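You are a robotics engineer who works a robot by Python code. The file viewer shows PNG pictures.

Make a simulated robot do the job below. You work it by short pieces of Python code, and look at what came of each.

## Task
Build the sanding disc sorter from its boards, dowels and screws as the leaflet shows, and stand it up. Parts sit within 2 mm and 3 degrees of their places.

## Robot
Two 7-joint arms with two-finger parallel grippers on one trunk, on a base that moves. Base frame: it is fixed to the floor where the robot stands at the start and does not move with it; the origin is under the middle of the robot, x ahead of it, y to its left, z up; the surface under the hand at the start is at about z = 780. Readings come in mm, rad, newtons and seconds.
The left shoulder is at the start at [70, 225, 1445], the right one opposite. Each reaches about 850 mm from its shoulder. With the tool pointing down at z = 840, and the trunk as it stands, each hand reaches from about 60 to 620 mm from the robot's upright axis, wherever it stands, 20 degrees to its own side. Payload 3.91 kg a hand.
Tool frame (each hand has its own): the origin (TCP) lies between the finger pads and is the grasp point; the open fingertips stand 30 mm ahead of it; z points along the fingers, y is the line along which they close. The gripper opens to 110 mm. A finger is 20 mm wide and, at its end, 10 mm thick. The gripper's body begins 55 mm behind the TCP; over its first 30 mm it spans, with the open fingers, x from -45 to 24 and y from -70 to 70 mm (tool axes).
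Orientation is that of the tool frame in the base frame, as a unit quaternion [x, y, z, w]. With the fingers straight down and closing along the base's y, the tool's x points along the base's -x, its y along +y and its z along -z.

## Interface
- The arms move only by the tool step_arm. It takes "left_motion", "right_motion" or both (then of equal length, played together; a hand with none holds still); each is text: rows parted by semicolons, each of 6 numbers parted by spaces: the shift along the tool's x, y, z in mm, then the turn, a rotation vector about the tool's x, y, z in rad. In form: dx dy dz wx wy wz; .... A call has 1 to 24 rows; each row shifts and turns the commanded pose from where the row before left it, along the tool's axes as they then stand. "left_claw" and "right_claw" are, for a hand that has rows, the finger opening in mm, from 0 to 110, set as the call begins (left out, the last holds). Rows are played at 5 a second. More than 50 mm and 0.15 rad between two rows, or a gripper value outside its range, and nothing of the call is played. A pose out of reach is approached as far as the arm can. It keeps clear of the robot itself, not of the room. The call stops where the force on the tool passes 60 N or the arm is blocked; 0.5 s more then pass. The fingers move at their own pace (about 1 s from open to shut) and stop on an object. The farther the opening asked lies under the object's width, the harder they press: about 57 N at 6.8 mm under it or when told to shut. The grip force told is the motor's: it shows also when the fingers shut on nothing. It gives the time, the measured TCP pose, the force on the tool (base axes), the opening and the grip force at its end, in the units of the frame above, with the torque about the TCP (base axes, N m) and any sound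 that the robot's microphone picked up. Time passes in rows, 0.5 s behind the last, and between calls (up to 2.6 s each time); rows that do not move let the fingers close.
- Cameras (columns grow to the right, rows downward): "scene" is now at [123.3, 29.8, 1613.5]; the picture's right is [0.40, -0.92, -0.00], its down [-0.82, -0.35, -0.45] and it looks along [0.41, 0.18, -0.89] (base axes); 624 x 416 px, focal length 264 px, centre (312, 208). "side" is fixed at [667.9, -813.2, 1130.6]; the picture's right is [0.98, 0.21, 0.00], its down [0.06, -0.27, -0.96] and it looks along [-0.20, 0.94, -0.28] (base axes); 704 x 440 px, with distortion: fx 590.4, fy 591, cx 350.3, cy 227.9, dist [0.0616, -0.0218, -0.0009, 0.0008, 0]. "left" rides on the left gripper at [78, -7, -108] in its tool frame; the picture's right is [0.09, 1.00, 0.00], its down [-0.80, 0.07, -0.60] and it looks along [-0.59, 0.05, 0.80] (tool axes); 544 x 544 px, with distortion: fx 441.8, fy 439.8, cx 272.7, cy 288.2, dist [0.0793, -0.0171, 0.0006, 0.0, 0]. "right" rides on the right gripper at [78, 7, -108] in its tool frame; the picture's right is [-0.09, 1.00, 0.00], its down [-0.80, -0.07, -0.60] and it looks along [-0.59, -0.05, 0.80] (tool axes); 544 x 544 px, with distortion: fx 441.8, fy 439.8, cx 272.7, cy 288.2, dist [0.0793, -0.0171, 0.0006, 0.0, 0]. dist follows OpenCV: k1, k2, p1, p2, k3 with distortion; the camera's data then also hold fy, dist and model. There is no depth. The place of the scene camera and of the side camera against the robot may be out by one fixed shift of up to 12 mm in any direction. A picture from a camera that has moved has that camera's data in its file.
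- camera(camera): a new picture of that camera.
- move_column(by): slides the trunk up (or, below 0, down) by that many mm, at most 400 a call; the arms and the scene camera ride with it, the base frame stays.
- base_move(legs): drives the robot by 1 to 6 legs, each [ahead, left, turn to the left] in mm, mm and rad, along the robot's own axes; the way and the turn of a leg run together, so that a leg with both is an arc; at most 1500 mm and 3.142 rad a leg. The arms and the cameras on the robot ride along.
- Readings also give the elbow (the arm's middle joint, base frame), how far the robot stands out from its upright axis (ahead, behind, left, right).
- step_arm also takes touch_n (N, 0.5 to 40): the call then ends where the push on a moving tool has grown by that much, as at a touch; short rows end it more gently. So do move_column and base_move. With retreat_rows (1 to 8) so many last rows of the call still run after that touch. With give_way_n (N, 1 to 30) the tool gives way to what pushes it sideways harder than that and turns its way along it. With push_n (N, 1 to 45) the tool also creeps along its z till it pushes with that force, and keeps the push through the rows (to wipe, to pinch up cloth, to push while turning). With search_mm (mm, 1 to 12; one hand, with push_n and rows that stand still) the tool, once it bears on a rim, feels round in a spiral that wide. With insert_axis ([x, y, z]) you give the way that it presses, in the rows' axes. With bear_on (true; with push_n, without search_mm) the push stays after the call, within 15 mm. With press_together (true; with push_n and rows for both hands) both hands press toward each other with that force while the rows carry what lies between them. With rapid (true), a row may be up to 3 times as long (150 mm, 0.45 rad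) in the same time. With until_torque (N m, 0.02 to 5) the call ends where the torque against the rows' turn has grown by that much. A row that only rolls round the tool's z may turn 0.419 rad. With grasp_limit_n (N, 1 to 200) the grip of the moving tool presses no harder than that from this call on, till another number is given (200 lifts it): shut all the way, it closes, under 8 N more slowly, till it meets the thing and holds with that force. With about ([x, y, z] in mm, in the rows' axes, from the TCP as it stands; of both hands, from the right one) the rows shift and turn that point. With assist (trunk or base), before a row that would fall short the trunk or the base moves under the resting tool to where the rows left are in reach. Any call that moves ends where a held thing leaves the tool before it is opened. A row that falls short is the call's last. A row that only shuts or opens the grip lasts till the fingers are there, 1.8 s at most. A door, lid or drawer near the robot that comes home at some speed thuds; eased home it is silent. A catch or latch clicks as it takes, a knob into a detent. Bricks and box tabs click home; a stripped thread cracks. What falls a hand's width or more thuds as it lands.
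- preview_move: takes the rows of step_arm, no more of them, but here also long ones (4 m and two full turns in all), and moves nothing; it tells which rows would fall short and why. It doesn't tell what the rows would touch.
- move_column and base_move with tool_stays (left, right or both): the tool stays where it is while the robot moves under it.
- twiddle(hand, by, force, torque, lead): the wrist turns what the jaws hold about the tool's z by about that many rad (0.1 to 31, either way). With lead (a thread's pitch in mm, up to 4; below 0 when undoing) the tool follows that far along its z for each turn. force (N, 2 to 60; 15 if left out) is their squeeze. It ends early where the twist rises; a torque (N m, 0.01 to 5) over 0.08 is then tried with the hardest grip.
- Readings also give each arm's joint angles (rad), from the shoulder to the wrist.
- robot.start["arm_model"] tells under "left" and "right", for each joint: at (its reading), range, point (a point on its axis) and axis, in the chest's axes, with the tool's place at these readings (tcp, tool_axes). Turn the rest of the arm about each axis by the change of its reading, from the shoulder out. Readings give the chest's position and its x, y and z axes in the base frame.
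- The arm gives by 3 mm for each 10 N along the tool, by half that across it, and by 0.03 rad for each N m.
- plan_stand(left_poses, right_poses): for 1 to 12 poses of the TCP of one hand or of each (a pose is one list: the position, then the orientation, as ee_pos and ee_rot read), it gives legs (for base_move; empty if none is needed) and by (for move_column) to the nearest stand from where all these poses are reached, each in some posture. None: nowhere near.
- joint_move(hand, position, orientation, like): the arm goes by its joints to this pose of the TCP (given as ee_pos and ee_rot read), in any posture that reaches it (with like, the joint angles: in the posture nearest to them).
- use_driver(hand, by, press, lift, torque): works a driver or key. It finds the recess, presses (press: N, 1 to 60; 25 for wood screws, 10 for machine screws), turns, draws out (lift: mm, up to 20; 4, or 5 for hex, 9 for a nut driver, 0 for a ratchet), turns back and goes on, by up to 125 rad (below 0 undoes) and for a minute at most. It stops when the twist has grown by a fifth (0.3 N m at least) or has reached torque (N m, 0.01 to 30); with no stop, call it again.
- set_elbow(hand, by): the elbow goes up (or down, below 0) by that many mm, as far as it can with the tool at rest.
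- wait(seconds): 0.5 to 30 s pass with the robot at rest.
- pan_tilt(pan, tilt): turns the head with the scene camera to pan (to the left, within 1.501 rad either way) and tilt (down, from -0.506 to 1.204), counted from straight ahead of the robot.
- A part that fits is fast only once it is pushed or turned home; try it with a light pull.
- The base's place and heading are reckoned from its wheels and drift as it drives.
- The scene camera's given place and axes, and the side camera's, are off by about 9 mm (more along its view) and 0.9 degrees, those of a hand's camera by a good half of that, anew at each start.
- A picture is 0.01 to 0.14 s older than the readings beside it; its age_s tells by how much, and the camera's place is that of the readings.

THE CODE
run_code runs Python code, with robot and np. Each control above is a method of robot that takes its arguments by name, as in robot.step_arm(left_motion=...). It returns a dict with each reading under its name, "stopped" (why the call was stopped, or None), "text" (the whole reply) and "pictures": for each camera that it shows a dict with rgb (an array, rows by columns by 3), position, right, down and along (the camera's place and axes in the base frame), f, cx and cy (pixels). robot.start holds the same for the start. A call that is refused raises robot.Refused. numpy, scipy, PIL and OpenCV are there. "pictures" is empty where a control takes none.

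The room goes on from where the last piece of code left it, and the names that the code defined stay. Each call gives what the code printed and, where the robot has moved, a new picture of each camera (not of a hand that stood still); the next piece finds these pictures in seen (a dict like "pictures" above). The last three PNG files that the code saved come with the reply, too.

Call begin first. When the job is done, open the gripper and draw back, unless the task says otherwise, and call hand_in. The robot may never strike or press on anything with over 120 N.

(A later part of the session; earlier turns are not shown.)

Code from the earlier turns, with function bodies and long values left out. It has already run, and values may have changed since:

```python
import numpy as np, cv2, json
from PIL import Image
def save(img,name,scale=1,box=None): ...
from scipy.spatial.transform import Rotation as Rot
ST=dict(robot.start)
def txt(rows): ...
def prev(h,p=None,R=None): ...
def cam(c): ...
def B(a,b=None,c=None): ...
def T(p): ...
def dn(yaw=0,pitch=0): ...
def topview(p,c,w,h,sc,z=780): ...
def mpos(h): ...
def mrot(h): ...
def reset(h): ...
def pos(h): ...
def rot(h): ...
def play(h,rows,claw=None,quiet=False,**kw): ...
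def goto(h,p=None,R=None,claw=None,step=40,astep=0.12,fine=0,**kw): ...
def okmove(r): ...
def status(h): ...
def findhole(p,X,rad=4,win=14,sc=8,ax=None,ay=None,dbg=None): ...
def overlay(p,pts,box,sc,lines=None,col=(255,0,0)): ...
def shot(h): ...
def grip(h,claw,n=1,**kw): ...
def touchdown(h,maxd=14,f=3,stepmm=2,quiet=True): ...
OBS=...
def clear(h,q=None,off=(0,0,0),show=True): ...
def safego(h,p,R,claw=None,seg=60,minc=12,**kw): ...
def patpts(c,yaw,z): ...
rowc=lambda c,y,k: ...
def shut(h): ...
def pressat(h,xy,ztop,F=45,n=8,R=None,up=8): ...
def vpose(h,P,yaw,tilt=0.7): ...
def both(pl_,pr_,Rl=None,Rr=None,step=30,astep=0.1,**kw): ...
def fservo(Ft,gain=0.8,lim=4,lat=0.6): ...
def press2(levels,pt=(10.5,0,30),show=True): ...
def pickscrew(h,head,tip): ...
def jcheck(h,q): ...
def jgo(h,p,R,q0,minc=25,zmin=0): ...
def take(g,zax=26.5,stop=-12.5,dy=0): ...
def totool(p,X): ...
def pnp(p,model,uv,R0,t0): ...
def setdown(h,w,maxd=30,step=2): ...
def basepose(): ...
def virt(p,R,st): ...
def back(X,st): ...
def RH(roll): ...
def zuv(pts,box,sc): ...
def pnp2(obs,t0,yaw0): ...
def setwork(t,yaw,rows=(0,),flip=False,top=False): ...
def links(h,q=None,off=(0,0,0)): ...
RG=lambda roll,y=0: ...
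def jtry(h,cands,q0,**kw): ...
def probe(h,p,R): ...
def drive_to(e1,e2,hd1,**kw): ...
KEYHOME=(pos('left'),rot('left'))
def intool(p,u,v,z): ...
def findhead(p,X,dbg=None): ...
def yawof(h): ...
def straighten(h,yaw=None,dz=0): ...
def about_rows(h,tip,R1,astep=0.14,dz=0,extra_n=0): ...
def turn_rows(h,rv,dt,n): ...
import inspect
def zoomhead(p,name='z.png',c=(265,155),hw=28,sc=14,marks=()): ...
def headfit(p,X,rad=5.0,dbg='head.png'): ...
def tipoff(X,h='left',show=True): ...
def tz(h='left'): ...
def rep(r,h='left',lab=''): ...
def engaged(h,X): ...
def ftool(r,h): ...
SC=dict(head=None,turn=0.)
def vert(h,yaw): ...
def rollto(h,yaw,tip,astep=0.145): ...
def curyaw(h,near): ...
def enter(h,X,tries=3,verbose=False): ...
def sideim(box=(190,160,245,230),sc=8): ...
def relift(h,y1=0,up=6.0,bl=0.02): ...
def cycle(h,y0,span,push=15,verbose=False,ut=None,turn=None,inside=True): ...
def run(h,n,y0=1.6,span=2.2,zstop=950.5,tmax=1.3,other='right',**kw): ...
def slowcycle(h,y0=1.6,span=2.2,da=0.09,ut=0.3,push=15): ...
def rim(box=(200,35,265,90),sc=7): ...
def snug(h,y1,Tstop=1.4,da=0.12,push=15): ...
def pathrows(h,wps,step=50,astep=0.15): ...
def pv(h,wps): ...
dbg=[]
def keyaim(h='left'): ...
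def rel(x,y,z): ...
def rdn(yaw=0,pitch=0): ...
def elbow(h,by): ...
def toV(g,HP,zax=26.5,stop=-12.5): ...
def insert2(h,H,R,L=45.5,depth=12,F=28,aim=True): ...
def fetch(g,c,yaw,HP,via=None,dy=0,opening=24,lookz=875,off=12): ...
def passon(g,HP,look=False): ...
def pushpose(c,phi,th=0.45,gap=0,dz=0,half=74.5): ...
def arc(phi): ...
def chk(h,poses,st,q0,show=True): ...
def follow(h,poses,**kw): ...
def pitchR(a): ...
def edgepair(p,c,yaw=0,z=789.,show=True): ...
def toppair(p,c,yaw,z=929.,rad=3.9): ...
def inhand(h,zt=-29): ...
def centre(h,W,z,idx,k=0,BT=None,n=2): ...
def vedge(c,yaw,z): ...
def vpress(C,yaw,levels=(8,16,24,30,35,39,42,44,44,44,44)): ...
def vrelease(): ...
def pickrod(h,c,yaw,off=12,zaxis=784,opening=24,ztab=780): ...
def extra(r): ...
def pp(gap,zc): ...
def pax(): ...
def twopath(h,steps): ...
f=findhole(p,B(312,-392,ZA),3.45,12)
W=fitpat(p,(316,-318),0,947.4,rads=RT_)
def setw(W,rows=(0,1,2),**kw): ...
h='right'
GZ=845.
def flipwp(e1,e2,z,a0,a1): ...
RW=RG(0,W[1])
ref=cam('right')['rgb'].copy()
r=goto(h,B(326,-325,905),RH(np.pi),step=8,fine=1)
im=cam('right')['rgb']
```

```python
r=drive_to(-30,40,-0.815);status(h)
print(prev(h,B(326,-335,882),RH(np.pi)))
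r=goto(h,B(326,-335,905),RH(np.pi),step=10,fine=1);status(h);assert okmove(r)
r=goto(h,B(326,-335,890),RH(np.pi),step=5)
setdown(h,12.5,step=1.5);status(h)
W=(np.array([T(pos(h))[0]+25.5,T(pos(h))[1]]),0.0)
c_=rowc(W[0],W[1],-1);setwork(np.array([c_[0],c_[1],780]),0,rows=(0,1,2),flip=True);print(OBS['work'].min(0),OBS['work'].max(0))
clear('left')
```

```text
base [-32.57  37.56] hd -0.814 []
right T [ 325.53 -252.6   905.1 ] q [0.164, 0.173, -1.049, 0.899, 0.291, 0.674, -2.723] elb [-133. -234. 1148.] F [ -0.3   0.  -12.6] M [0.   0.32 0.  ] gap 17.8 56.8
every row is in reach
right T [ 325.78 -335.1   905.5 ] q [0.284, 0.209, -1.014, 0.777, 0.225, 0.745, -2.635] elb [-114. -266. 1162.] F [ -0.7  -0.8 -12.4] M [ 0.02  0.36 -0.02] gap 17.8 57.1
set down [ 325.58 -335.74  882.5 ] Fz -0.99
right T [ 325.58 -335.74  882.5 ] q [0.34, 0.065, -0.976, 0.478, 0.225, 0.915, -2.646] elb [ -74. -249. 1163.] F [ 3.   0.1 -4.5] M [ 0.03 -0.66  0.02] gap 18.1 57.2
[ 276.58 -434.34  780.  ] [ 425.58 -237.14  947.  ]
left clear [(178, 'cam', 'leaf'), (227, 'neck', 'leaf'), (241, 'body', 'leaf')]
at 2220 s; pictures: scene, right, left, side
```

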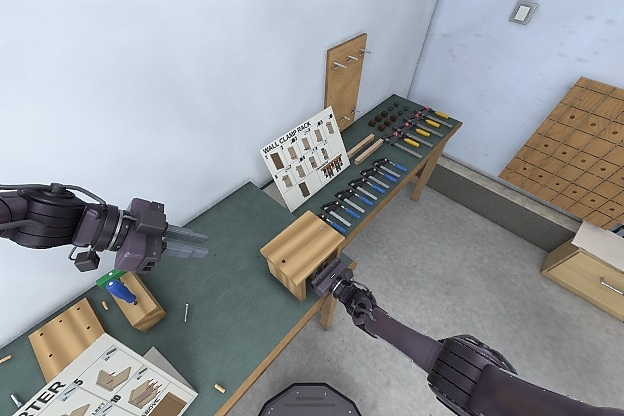

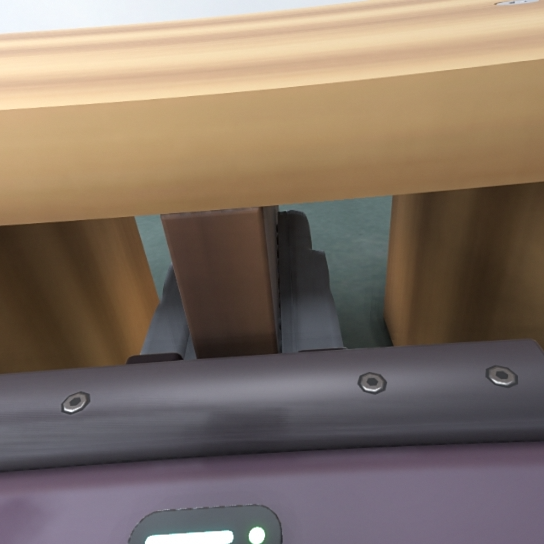

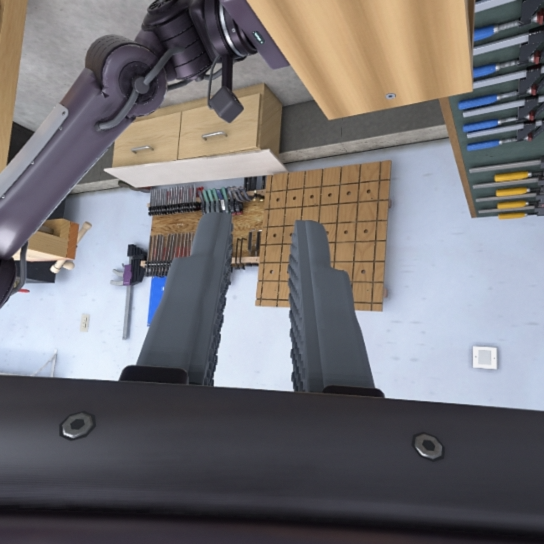

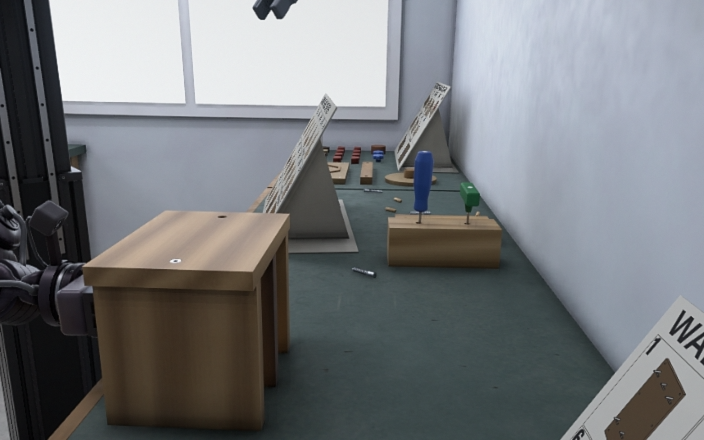

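```python
r=grip(h,26,4);status(h);r=grip(h,0,4);status(h)
h='left'
assert safego(h,B(480,-70,1080),dn(-1.0,0.3),claw=60);status(h)
assert safego(h,B(510,0,930),dn(-0.7));status(h);clear(h)
p=shot(h);save(topview(p,(510,19),100,100,8,784.5),'rod.png');print(T(pos(h)-p['tp']))
```

```text
right T [ 324.94 -335.28  882.1 ] q [0.333, 0.086, -0.99, 0.517, 0.227, 0.88, -2.641] elb [ -81. -251. 1161.] F [ 0.3  0.6 -0.2] M [-0.04  0.01  0.02] gap 25.8 0.1
right T [ 325.19 -335.44  881.63] q [0.333, 0.084, -0.99, 0.515, 0.227, 0.878, -2.641] elb [ -76. -250. 1164.] F [ 0.  -0.3  0.1] M [-0.02  0.01 -0.1 ] gap 17.7 56.9
left T [ 480.04  -70.08 1080.25] q [0.724, 1.286, -1.002, 2.058, -1.148, -0.438, 1.963] elb [ 437.  284. 1373.] F [ 0.4 -0.1 -0.3] M [ 0.04 -0.04  0.03] gap 59.9 0.0
left T [509.76   0.48 929.77] q [0.611, 1.094, -1.138, 1.543, -1.082, -0.375, 1.939] elb [ 434.  254. 1322.] F [ 0.4 -0.8 -0.1] M [ 0.   -0.03  0.01] gap 59.9 0.2
left clear [(50, 'body', 'blue'), (51, 'cam', 'leaf'), (67, 'finger', 'block')]
[-0.11 -0.13  0.21]
at 2232 s; pictures: scene, left, side, rod.png
```

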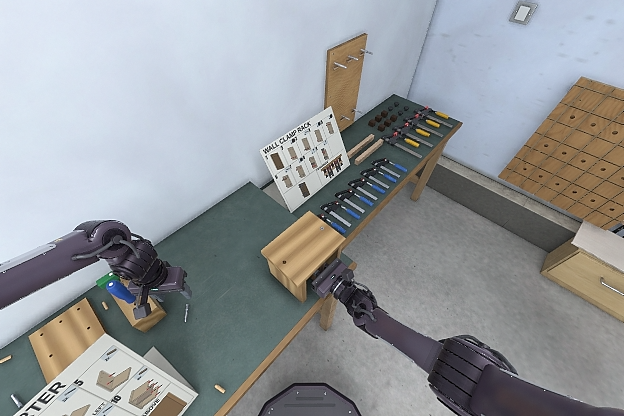

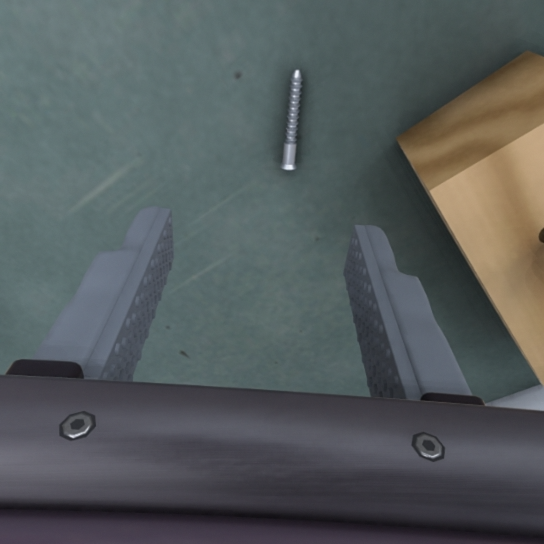

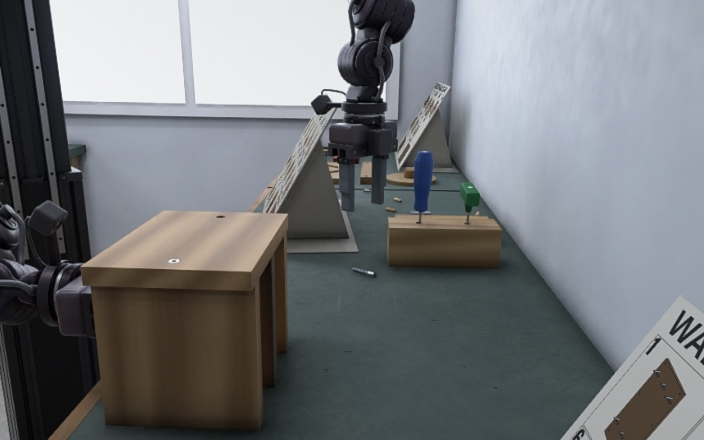

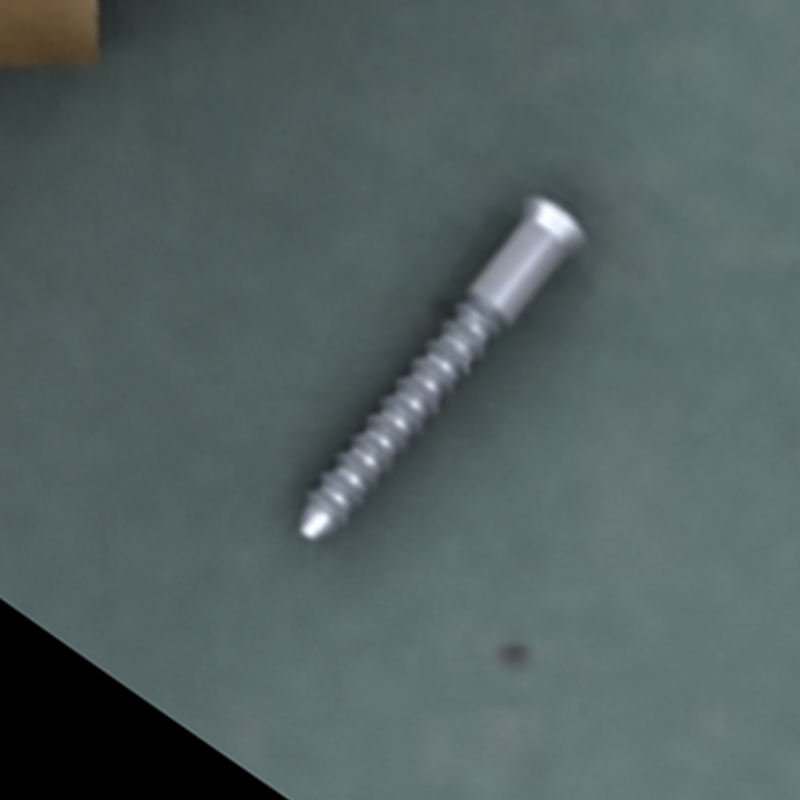

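```python
head=np.array([533.1,-0.75]);tipp=np.array([493.1,30.5]);u=(head-tipp)/np.linalg.norm(head-tipp);ysc=np.arctan2(-u[1],-u[0])-2*np.pi;print(ysc)
HS=B(351,-258.6,947.3)
def lev(al): return dn(al-np.pi,-np.pi/2)
for al in(-0.9,-1.2,-1.5):
    Rv=lev(al);print(al,T(Rv[:,2]).round(2),T(Rv[:,0]).round(2))
    chk('left',[(B(522,8,812),dn(ysc)),(B(480,-80,1000),dn(al-np.pi,-0.5)),(B(420,-180,1020),dn(al-np.pi,-1.1)),(HS-Rv@[-45,0,26.5],Rv),(HS-Rv@[-15,0,26.5],Rv)],(*basepose()[0],basepose()[1],0),[0.6,1.0,-1.2,1.3,-0.9,-0.4,-1.2])
```

```text
-3.8047956462958865
-0.9 [ 0.62 -0.78 -0.  ] [ 0. -0.  1.]
   [522.   8. 812.] [ 0.59  0.84 -1.28  1.06 -0.83 -0.28 -1.41] 0 0.0 (12, 'body', 'block')
   [ 480.  -80. 1000.] [ 0.58  1.27 -1.23  1.97 -0.51 -0.62 -1.43] 0 0.0 (114, 'body', 'leaf')
   [ 420. -180. 1020.] [ 0.35  0.92 -1.43  1.9   0.81 -0.63 -2.33] 0 0.0 (55, 'finger', 'work')
   [ 335. -238.  992.] [ 0.23  0.38 -1.53  1.31  1.32 -0.12 -2.48] 0 0.0 (16, 'body', 'work')
   [ 335. -238.  962.] [ 0.21  0.31 -1.51  1.15  1.31 -0.07 -2.4 ] 0 0.0 (3, 'body', 'work')
-1.2 [ 0.36 -0.93 -0.  ] [ 0. -0.  1.]
   [522.   8. 812.] [ 0.59  0.84 -1.28  1.06 -0.83 -0.28 -1.41] 0 0.0 (12, 'body', 'block')
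   [ 480.  -80. 1000.] [ 0.59  1.31 -1.24  1.93 -0.5  -0.41 -1.71] 0 0.0 (118, 'neck', 'leaf')
   [ 420. -180. 1020.] [ 0.33  1.07 -1.33  1.91  0.47 -0.34 -2.24] 0 0.0 (57, 'finger', 'work')
   [ 341. -234.  992.] [ 0.18  0.58 -1.38  1.45  0.97  0.14 -2.44] 0 0.0 (31, 'body', 'work')
   [ 341. -234.  962.] [ 0.16  0.51 -1.37  1.3   0.98  0.21 -2.39] 0 0.0 (5, 'finger', 'work')
-1.5 [ 0.07 -1.   -0.  ] [ 0. -0.  1.]
   [522.   8. 812.] [ 0.59  0.84 -1.28  1.06 -0.83 -0.28 -1.41] 0 0.0 (12, 'body', 'block')
   [ 480.  -80. 1000.] [ 0.62  1.31 -1.23  1.87 -0.56 -0.2  -1.98] 0 0.0 (114, 'wrist', 'leaf')
   [ 420. -180. 1020.] [ 0.37  1.14 -1.25  1.84  0.19 -0.03 -2.23] 0 0.0 (61, 'finger', 'work')
   [ 349. -232.  992.] [ 0.18  0.71 -1.25  1.46  0.63  0.4  -2.41] 0 0.0 (34, 'finger', 'work')
   [ 349. -232.  962.] [ 0.17  0.63 -1.24  1.32  0.64  0.48 -2.39] 0 0.0 (4, 'finger', 'work')
at 2232 s; pictures: none, as the robot has not moved
```

```python
h='left'
assert safego(h,B(520,-30,960),dn(-2.0))
assert safego(h,B(520,-10,930),dn(-3.3))
assert safego(h,B(522,8,880),dn(ysc),minc=8);status(h)
p=shot(h);save(topview(p,(510,19),100,100,5,784.5),'rod.png')
assert pickrod(h,head,ysc,off=-14);status(h)
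p=shot(h);save(overlay(p,[p['tp']+p['tR']@[x,0,26] for x in(14,-36)],(200,170,330,350),4),'ho.png')
al=-1.3;Rv=lev(al)
for p_,R_ in[(B(490,-70,990),dn(al-np.pi,-0.5)),(B(420,-170,1030),dn(al-np.pi,-1.1)),(HS-Rv@[-62,0,26.5+25],Rv)]:
    assert safego(h,p_,R_,astep=0.08);status(h)
clear(h)
```

```text
left T [522.07   7.93 879.75] q [0.867, 1.026, -1.602, 1.374, -0.871, -0.222, -1.148] elb [ 449.  217. 1328.] F [0.5 1.1 0.1] M [-0.03  0.    0.  ] gap 59.9 0.0
touch True [522.43   7.49 810.3 ] [ 0.23 -0.44 -0.4 ]
gap 5.4 56.7 [-0.94 -0.76  0.1 ]
gap 5.4
left T [522.27   8.02 875.45] q [0.873, 1.021, -1.627, 1.365, -0.846, -0.211, -1.147] elb [ 449.  219. 1328.] F [-0.3 -0.4  0.2] M [ 0.    0.02 -0.01] gap 5.4 56.8
left T [490.07 -69.84 990.32] q [0.906, 1.346, -1.623, 1.892, -0.401, -0.269, -1.782] elb [ 437.  295. 1383.] F [ 0.  -0.6  0.3] M [-0.01  0.02 -0.01] gap 5.4 57.1
left T [ 420.06 -169.93 1029.72] q [0.696, 1.169, -1.744, 1.944, 0.511, -0.278, -2.124] elb [ 434.  267. 1334.] F [ 0.1  1.1 -0.9] M [0.04 0.03 0.03] gap 5.4 56.7
left T [ 337.45 -208.72 1008.95] q [0.403, 0.726, -1.751, 1.55, 1.134, 0.063, -2.316] elb [ 376.  206. 1222.] F [0.  0.3 0.3] M [-0.03  0.   -0.01] gap 5.4 56.7
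left clear [(52, 'finger', 'work'), (53, 'finger', 'work'), (69, 'body', 'work')]
at 2258 s; pictures: scene, left, side, rod.png, ho.png
```

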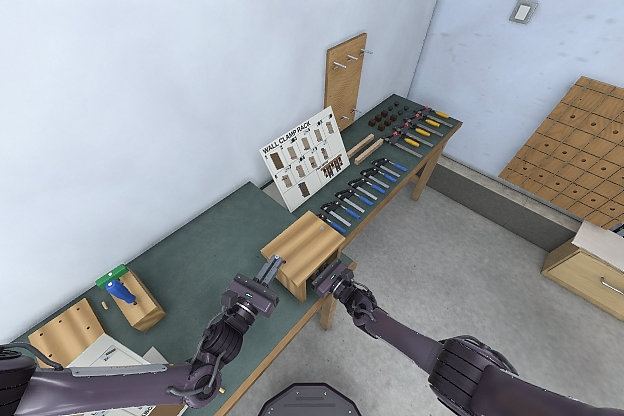

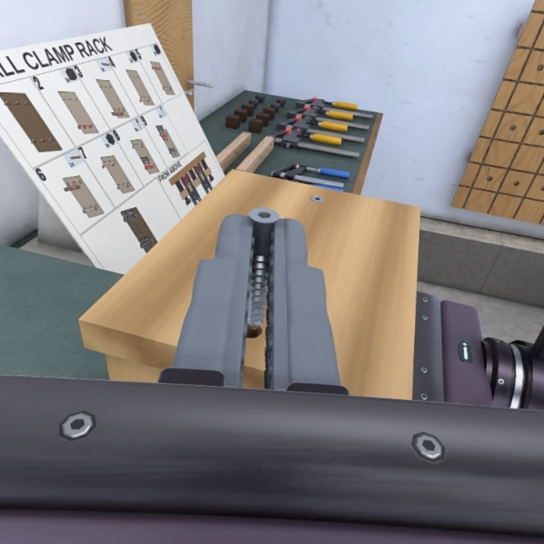

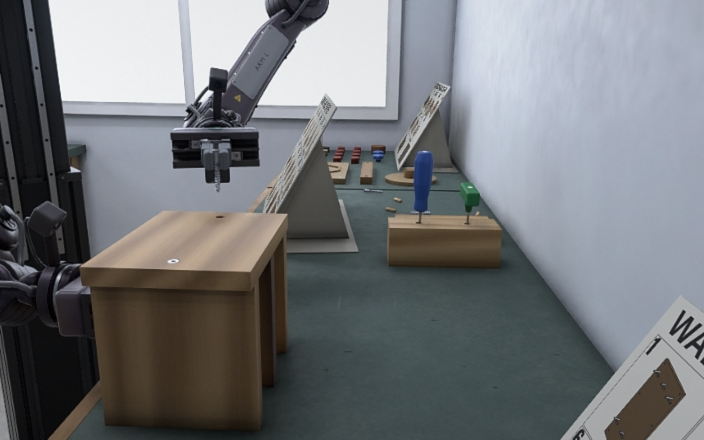

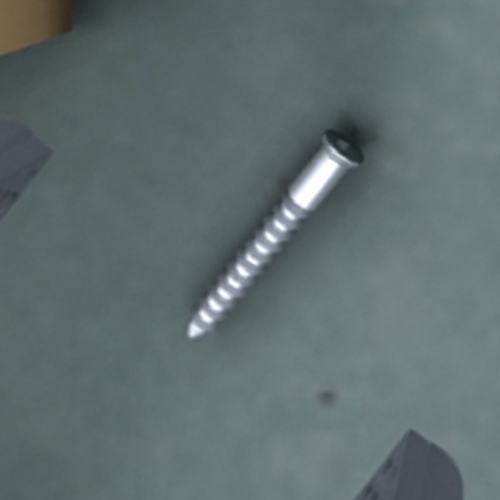

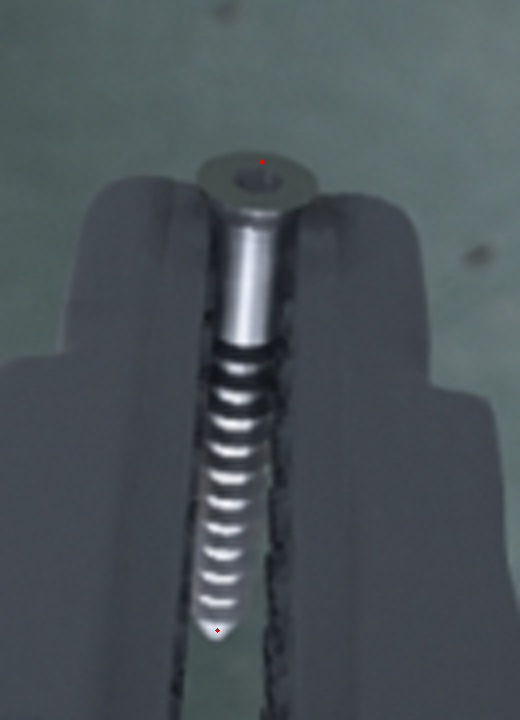

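```python
r=goto(h,HS-Rv@[-50,-32,26.5+25],Rv,step=12,fine=1)
p=shot(h);dbg=[];f=findhole(p,HS,5.2,14,dbg=dbg);save(dbg[0],'hole.png',2);print(T(f[0]),f[1:],T(pos(h)-p['tp']))
HS2=f[0]+(pos(h)-p['tp'])*0.6;HS2[2]=947.3
ST_=np.array([-37.5,0,26.2])
r=goto(h,HS2+[0,0,12]-Rv@ST_,Rv,step=12,fine=1)
r=goto(h,HS2+[0,0,3]-Rv@ST_,Rv,step=5,fine=1);status(h)
p=shot(h);save(overlay(p,[HS2,p['tp']+p['tR']@ST_],(215,280,305,370),8),'ho.png')
Image.fromarray(sideim((195,175,245,230),12)).save('d.png')
```

```text
Traceback (most recent call last):
  File "code205", line 2, in <module>
    p=shot(h);dbg=[];f=findhole(p,HS,5.2,14,dbg=dbg);save(dbg[0],'hole.png',2);print(T(f[0]),f[1:],T(pos(h)-p['tp']))
                                                                                       ~^^^
TypeError: 'NoneType' object is not subscriptable
at 2259 s; pictures: scene, left, side, hole.png
```

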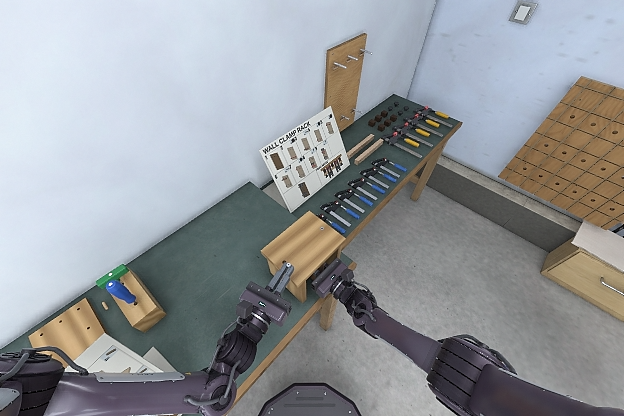

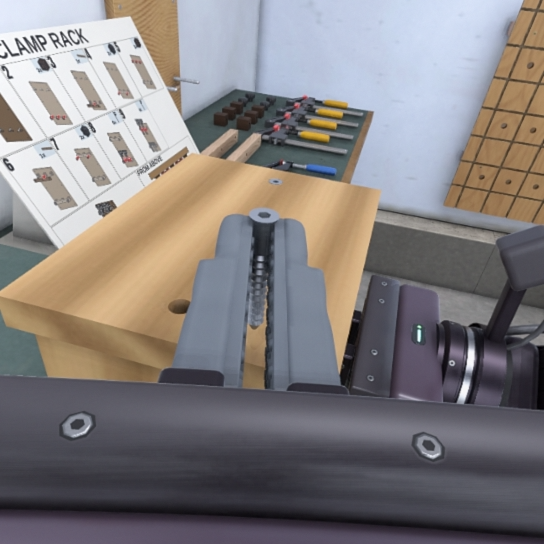

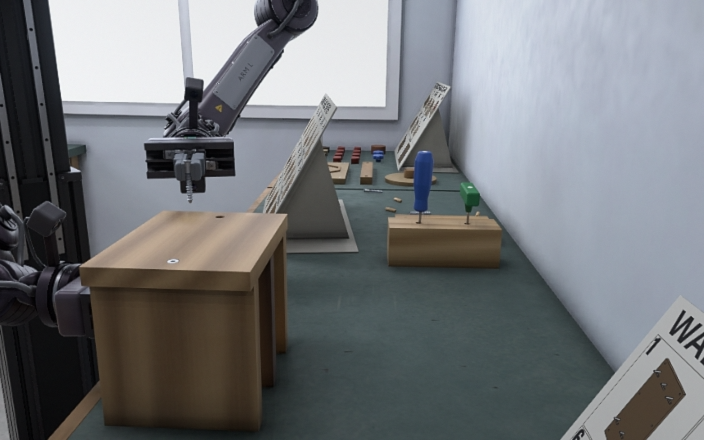

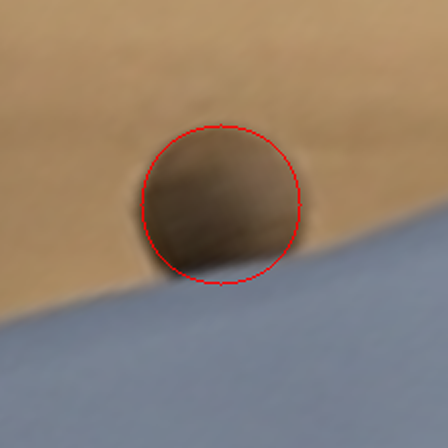

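```python
HS2=B(352.0,-258.4,947.3)+(pos(h)-p['tp'])*0.6;HS2[2]=947.3
ST_=np.array([-37.5,0,26.2])
r=goto(h,HS2+[0,0,12]-Rv@ST_,Rv,step=12,fine=1)
r=goto(h,HS2+[0,0,3]-Rv@ST_,Rv,step=5,fine=1);status(h)
a=sideim((195,175,245,230),10)
r=touchdown(h,22,4,1.5);print('tip depth %.1f'%(947.3-(mpos(h)+mrot(h)@ST_)[2]),r['stopped']);status(h)
Image.fromarray(np.hstack([a,sideim((195,175,245,230),10)])).save('d.png')
```

```text
left T [ 344.92 -233.23  987.92] q [0.414, 0.628, -1.728, 1.396, 1.107, 0.068, -2.25] elb [ 364.  179. 1206.] F [-0.3  0.4  0.4] M [0.   0.   0.02] gap 5.4 56.9
tip depth 4.3 stopped in row 8 (left hand): the force on the tool changed by as much as was asked; the commanded pose now lies on the row's line, as far along as the tool got
left T [ 344.15 -235.12  980.5 ] q [0.403, 0.606, -1.721, 1.354, 1.107, 0.082, -2.236] elb [ 359.  181. 1204.] F [-0.1  0.   0.4] M [-0.01  0.   -0.01] gap 5.4 57.2
at 2264 s; pictures: scene, left, side, d.png
```

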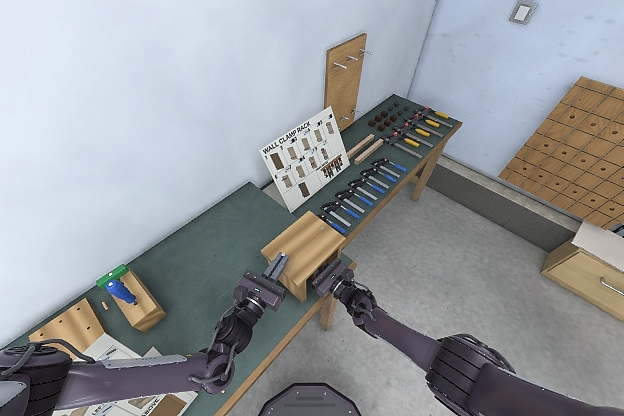

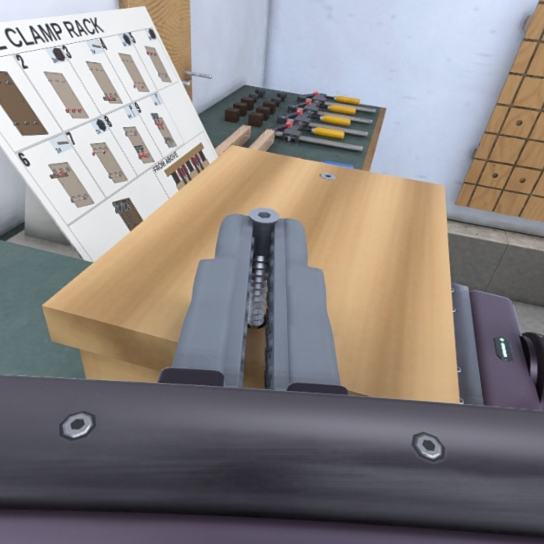

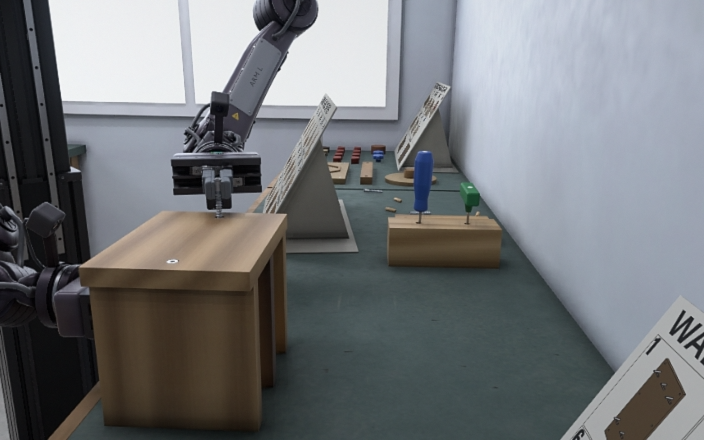

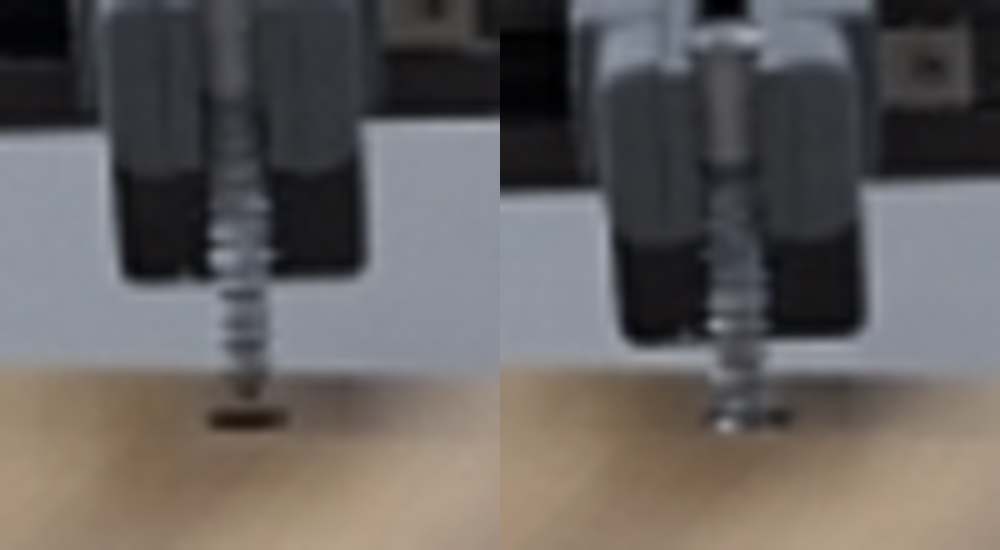

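```python
def feed(h,tipv,ztop,depth=21,fmax=9,n=16):
    for i in range(n):
        F=np.array(ST[h+'_contact_force']);dep=ztop-(mpos(h)+mrot(h)@tipv)[2]
        if dep>depth+1 or (F[2]>fmax): break
        lat=np.r_[F[:2],0]*0.18;lat*=(np.linalg.norm(F[:2])>1.2)
        d=lat+[0,0,-2.0 if F[2]<3 else -1.0]
        r=play(h,[np.r_[rot(h).T@d,0,0,0]],quiet=False);reset(h)
        print('%.1f'%(ztop-(mpos(h)+mrot(h)@tipv)[2]),T(r[h+'_contact_force']).round(1),end=' | ')
feed(h,ST_,947.3)
Image.fromarray(sideim((195,175,245,230),10)).save('d.png')
```

```text
6.4 [-0.8  2.9  2.2] | 9.4 [-0.9  1.2  0.8] | 11.8 [-0.5  1.6  0.5] | 14.1 [-2.6 -0.9  1.1] | 13.2 [-2.   0.5  1.9] | 16.9 [ 0.  -1.1  0.6] | 19.8 [-0.8  0.3  1.1] | 19.4 [-2.1 -0.7  3.6] | 19.7 [-2.  -0.4  4.7] | 19.8 [-0.6  1.6  5.6] | 21.2 [-0.4  1.8 10.1] |
at 2271 s; pictures: scene, left, side, d.png
```

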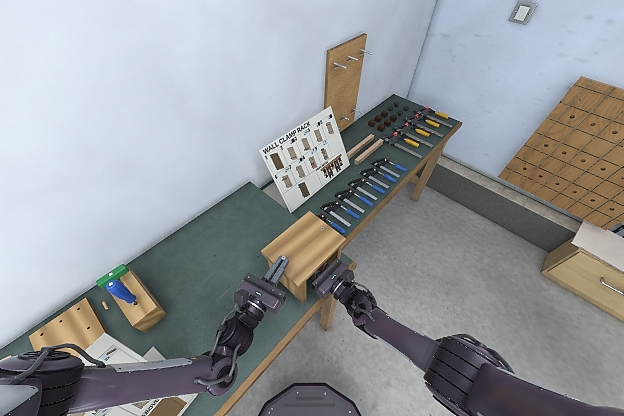

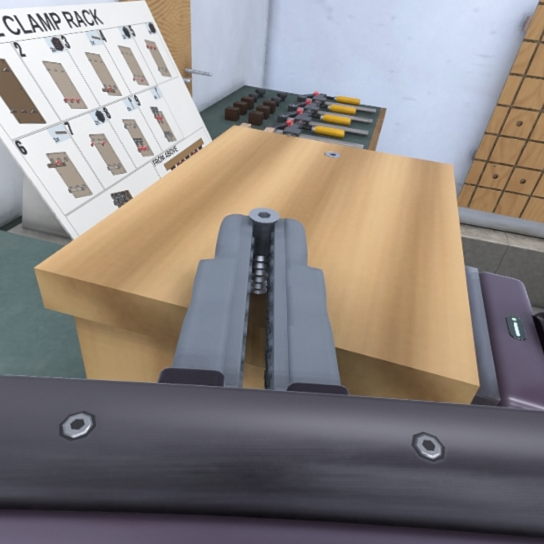

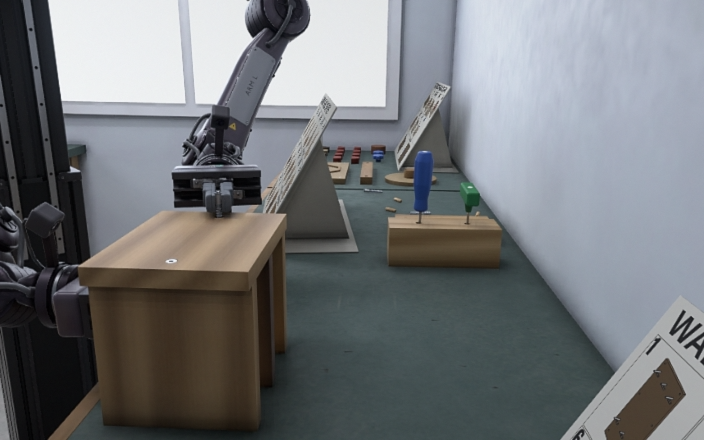

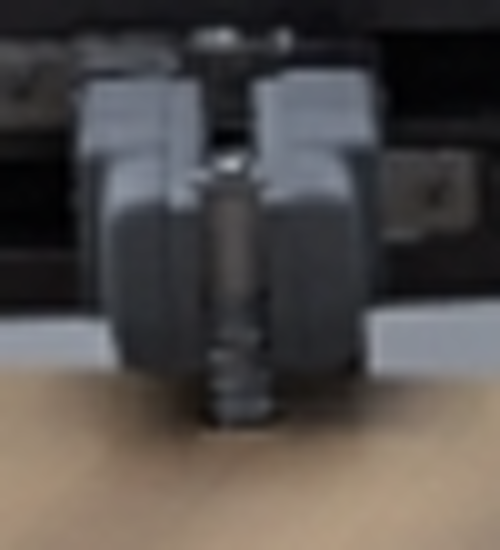

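```python
r=play(h,[np.r_[rot(h).T@[0,0,1.5],0,0,0]]);r=grip(h,26,3);status(h)
r=play(h,[[3,0,-15,0,0,0],[10,0,-25,0,0,0],[30,0,-20,0,0,0]])
for p_,R_ in[(B(420,-160,1040),dn(al-np.pi,-1.1)),(B(520,-70,1040),dn(al-np.pi,-0.4)),(B(660,30,1040),dn(np.pi/2)),(B(690,95,1010),dn(np.pi/2+0.02))]:
    assert safego(h,p_,R_,claw=50)
status(h);clear(h)
def keytop(h='left',z=913.):
    p=shot(h);im=topview(p,(690,100),100,50,8,z);f=im.astype(float)
    g=(f[...,1]-np.maximum(f[...,0],f[...,2]))>18
    n,lab,st,ce=cv2.connectedComponentsWithStats(g.astype(np.uint8));k=1+st[1:,4].argmax();m=(lab==k).astype(np.uint8)
    cs,hier=cv2.findContours(m,cv2.RETR_CCOMP,cv2.CHAIN_APPROX_NONE);inner=[c for c,hh in zip(cs,hier[0]) if hh[3]>=0];c=max(inner,key=cv2.contourArea);M=cv2.moments(c)
    u,v=M['m10']/M['m00'],M['m01']/M['m00'];X=B(690+25-(v+.5)/8,100+50-(u+.5)/8,z)
    xs=np.arange(int(u-25*8),int(u+25*8),8);mids=[np.nonzero(m[:,x])[0][[0,-1]].mean() for x in xs];k=np.polyfit(xs,mids,1)[0]
    cv2.drawMarker(im,(int(u),int(v)),(255,0,0),cv2.MARKER_CROSS,12,1);save(im,'key.png')
    print('hex top',T(X),'area %.1f'%(M['m00']/64),'slope %.3f'%k,'est-pic',T(pos(h)-p['tp']));return X,k,p
X,k,p=keytop()
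```

```text
left T [ 344.14 -232.75  964.17] q [0.375, 0.564, -1.705, 1.265, 1.119, 0.119, -2.199] elb [ 351.  177. 1197.] F [-0.2  0.3  0.2] M [-0.03  0.    0.  ] gap 26.6 0.1
left T [ 689.78   95.25 1010.22] q [1.18, 1.168, -1.595, 1.026, -1.157, 0.065, -2.436] elb [ 461.  236. 1391.] F [ 1.5 -0.1 -0.4] M [ 0.03  0.02 -0.02] gap 50.6 0.1
left clear [(31, 'finger', 'blue'), (45, 'body', 'wall'), (69, 'finger', 'green')]
hex top [689.57  93.51 913.  ] area 56.8 slope -0.037 est-pic [ 0.44 -0.34 -0.52]
at 2285 s; pictures: scene, left, side, key.png
```

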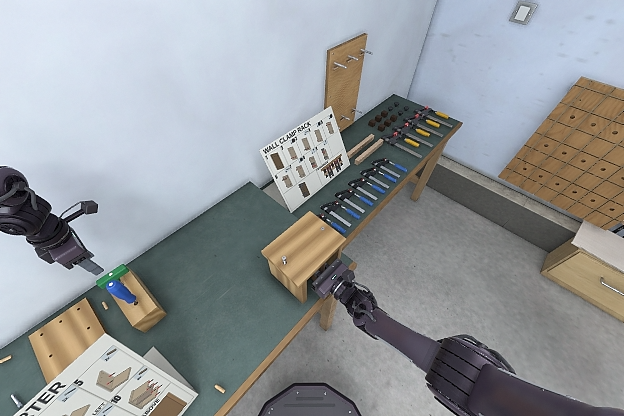

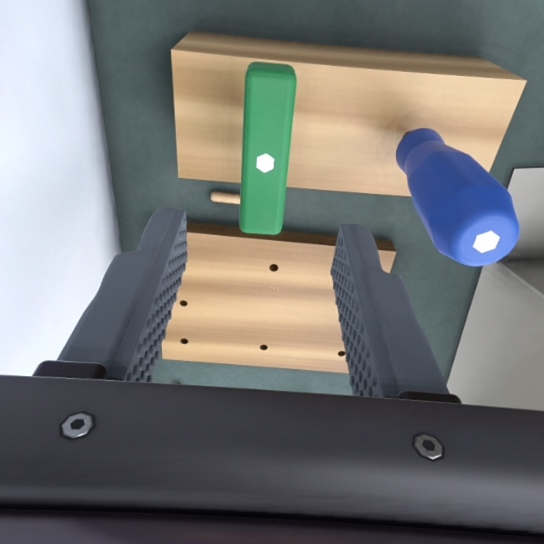

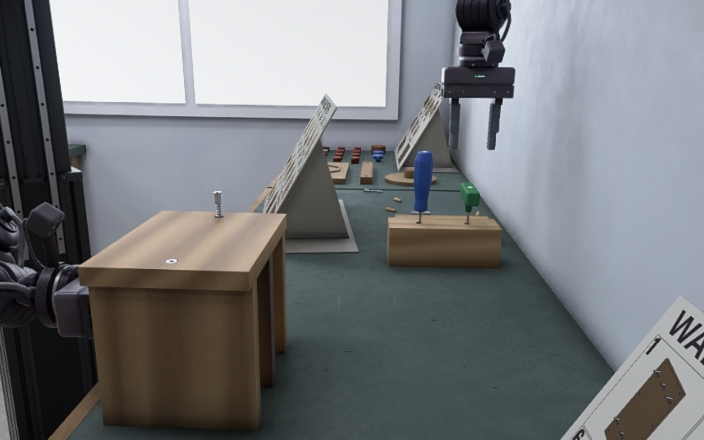

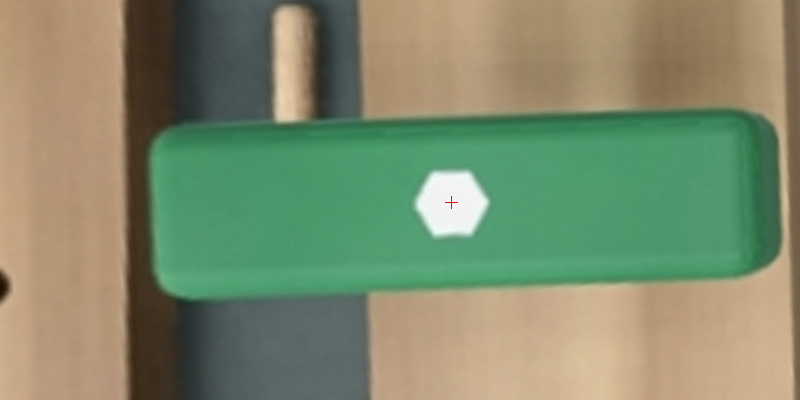

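```python
def getkey(X,k,p,h='left',zg=887):
    Rk=dn(np.pi/2-k);t=X+(pos(h)-p['tp'])*0.6
    r=goto(h,np.r_[t[:2],950],Rk,claw=38,step=15,fine=1)
    r=goto(h,np.r_[t[:2],zg],Rk,step=10,touch_n=5);assert okmove(r)
    r=goto(h,np.r_[t[:2],zg],Rk);status(h)
    r=grip(h,0,3);status(h);assert 19<r[h+'_finger_gap']<24
    global KEYHOME
    KEYHOME=(mpos(h),mrot(h))
    r=goto(h,pos(h)+[0,0,30],None,step=6);status(h)
    r=goto(h,pos(h)+[0,0,75],None,step=12);status(h)
getkey(X,k,p);OBS.pop('green',None)
p=shot(h);zoomhead(p,c=(265,160));save(p['rgb'],'l.png',4,box=(215,310,305,390))
```

```text
left T [689.96  93.38 887.3 ] q [0.96, 0.824, -1.677, 0.508, -0.915, 0.251, -2.505] elb [ 452.  155. 1318.] F [-0.2 -0.5  0.5] M [ 0.01 -0.03  0.03] gap 38.5 0.2
left T [690.12  93.49 887.57] q [0.96, 0.817, -1.681, 0.496, -0.916, 0.258, -2.508] elb [ 450.  154. 1314.] F [-0.3 -0.1  1.9] M [-0.02  0.07  0.01] gap 21.2 57.2
left T [689.93  93.4  917.68] q [1.012, 0.942, -1.646, 0.698, -0.97, 0.173, -2.477] elb [ 458.  188. 1338.] F [-0.   0.3 -1.4] M [-0.02  0.03 -0.02] gap 21.2 57.2
left T [690.19  93.47 992.96] q [1.145, 1.131, -1.6, 0.979, -1.122, 0.075, -2.431] elb [ 462.  231. 1382.] F [-0.2  0.3 -0.3] M [0.03 0.02 0.  ] gap 21.2 57.3
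at 2299 s; pictures: scene, left, side, z.png, l.png
```

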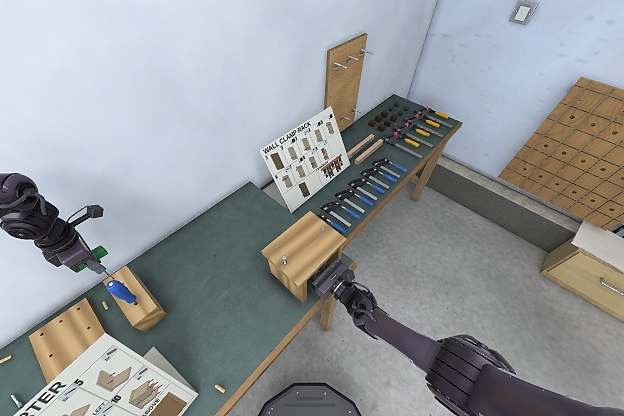

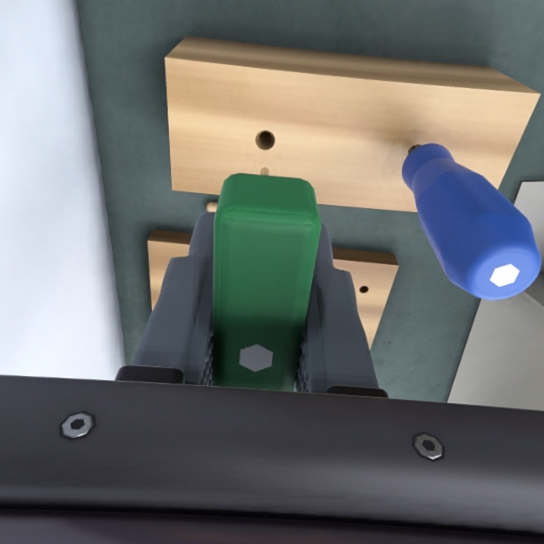

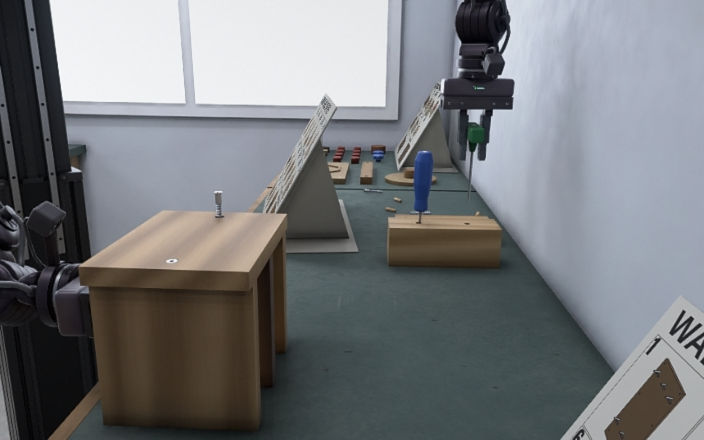

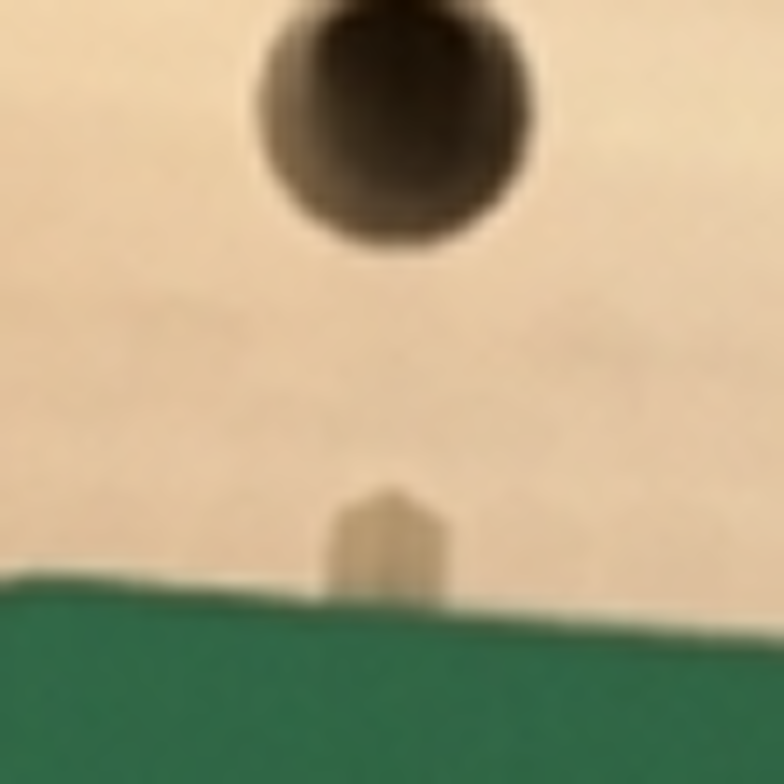

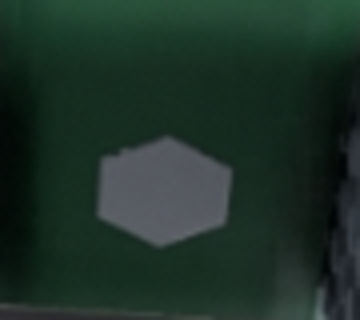

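```python
ap=intool(p,264.6,166.0,102.0);print('apex',ap,'top',intool(p,255.9,357.6,-26),'old apex',intool(p,265.2,159.2,106))
old=intool(p,265.2,159.2,106)-np.array([-1.68,-0.23,106])
KT=ap-old+[0,0.22,0];print(KT)
src=inspect.getsource(headfit).replace('np.arange(-125,126,5)','np.arange(-100,101,4)');exec(src)
HEAD=B(351.5,-258.3,975.5)
for p_,R_ in[(B(660,30,1040),dn(np.pi/2)),(B(520,-100,1095),dn(-3.9)),(B(400,-220,1100),dn(-3.2)),(HEAD+[0,0,15]-dn(-3.0)@KT,dn(-3.0))]:
    assert safego(h,p_,R_)
status(h)
for a in(1.0,1.6,2.2,-1.0,-1.6,-2.2,-2.8):
    t=robot.preview_move(left_motion=txt(turn_rows(h,[0,0,a],[0,0,-12],int(abs(a)/0.14)+1)))['text'];print(a,t[:130])
```

```text
apex [ -1.18  -0.29 102.  ] top [  0.59  -0.01 -26.  ] old apex [  0.62  -0.23 106.  ]
[ -3.48  -0.07 102.  ]
left T [ 355.1  -258.24 1092.62] q [1.642, 0.367, -1.943, 1.588, -1.225, 0.056, 0.602] elb [ 445.    1. 1455.] F [-0.9  1.  -1.2] M [-0.01  0.04  0.  ] gap 21.2 57.1
1.0 every row is in reach
1.6 every row is in reach
2.2 every row is in reach
-1.0 every row is in reach
-1.6 every row is in reach
-2.2 every row is in reach
-2.8 left hand would fall short: row 19, 20 (row 19: joint 5, 7 at its end (1 is at the shoulder); short by 1.0 mm and 0.14 rad; anothe
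at 2313 s; pictures: scene, left, side
```

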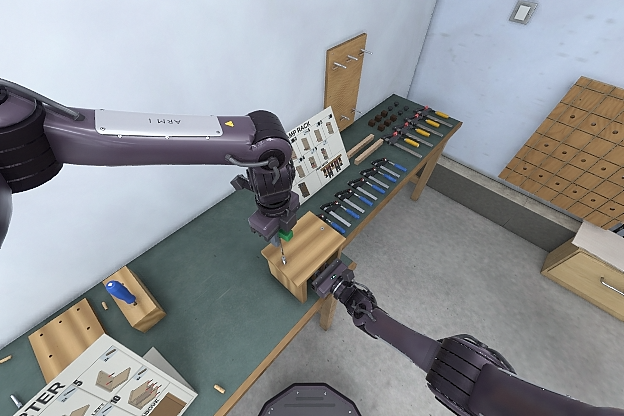

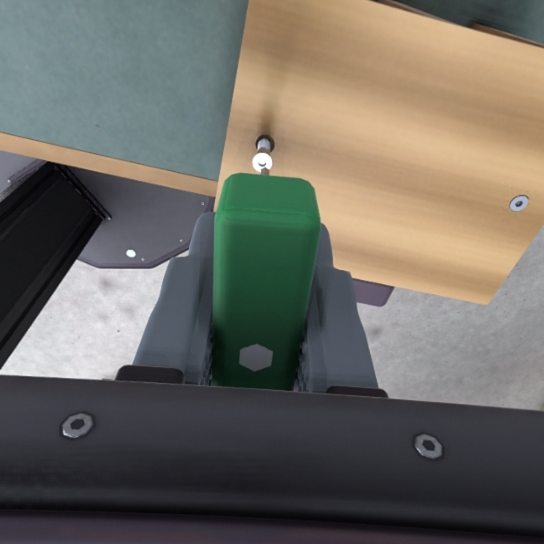

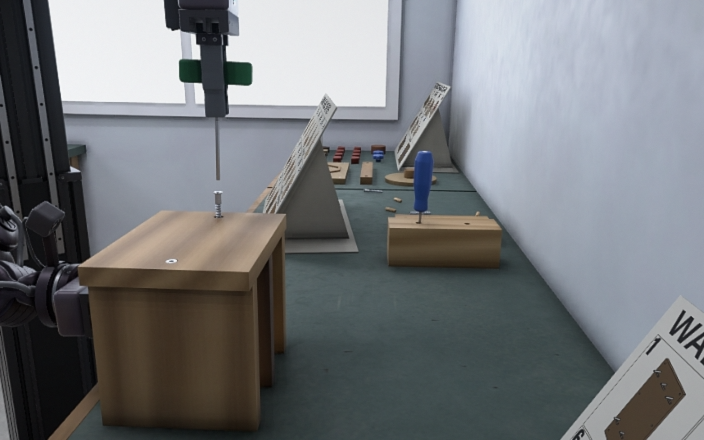

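```python
def setkey(top,tip):
    global KA,RKK,KT
    KT=np.array(tip,float);KA=KT-np.array(top,float);KA/=np.linalg.norm(KA);v=np.cross([0,0,1.],KA);RKK=Rot.from_rotvec(v).as_matrix()
setkey([0.59,-0.01,-26],KT)
def dk(yaw): return dn(yaw)@RKK.T
_turn_rows=turn_rows
def turn_rows(h,rv,dt,n):
    rv=np.array(rv,float)
    if rv[0]==0 and rv[1]==0: rv=KA*rv[2]
    return _turn_rows(h,rv,dt,n)
exec(inspect.getsource(rollto).replace('dn(','dk('))
def first(h,HEAD,yaw):
    SC.update(turn=0.,xy=None,zh=None);SC['yaw']=curyaw(h,SC['yaw'])
    r=play(h,rollto(h,yaw,HEAD+[0,0,7]),quiet=True);assert okmove(r);SC['yaw']=yaw
    c=HEAD
    for i in range(3):
        d,c,p=tipoff(c,h)
        r=play(h,[np.r_[rot(h).T@np.array([d[0],d[1],d[2]+3.5 if i==0 else 0]),0,0,0]],quiet=True)
        if np.linalg.norm(d[:2])<0.5 and i: break
    r=touchdown(h,7,2.5,0.7);z=tz(h);dep,dy,c2,p=engaged(h,np.r_[c[:2],z]);print('touch at %.1f, pic depth %.2f dy %.2f'%(z,dep,dy));zoomhead(p,c=(265,163))
    return np.r_[c2[:2],z]
SC['yaw']=-3.0
c=first('left',HEAD,-0.95);status('left')
```

```text
head [ 348.17 -258.17  975.5 ] r 5.02 res 0.07 sc 51 head-tip (tool) [ 3.13 -2.8   6.75]
head [ 348.74 -258.36  975.5 ] r 5.03 res 0.04 sc 49 head-tip (tool) [-0.54  0.14  4.64]
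touch at 975.8, pic depth 0.80 dy -0.07
left T [ 346.99 -257.08 1077.9 ] q [1.573, 0.358, -1.899, 1.553, -1.257, 0.028, 2.632] elb [ 440.   -6. 1436.] F [-0.5 -0.9 -1.3] M [ 0.    0.03 -0.01] gap 21.2 57.0
at 2323 s; pictures: scene, left, side, z.png
```

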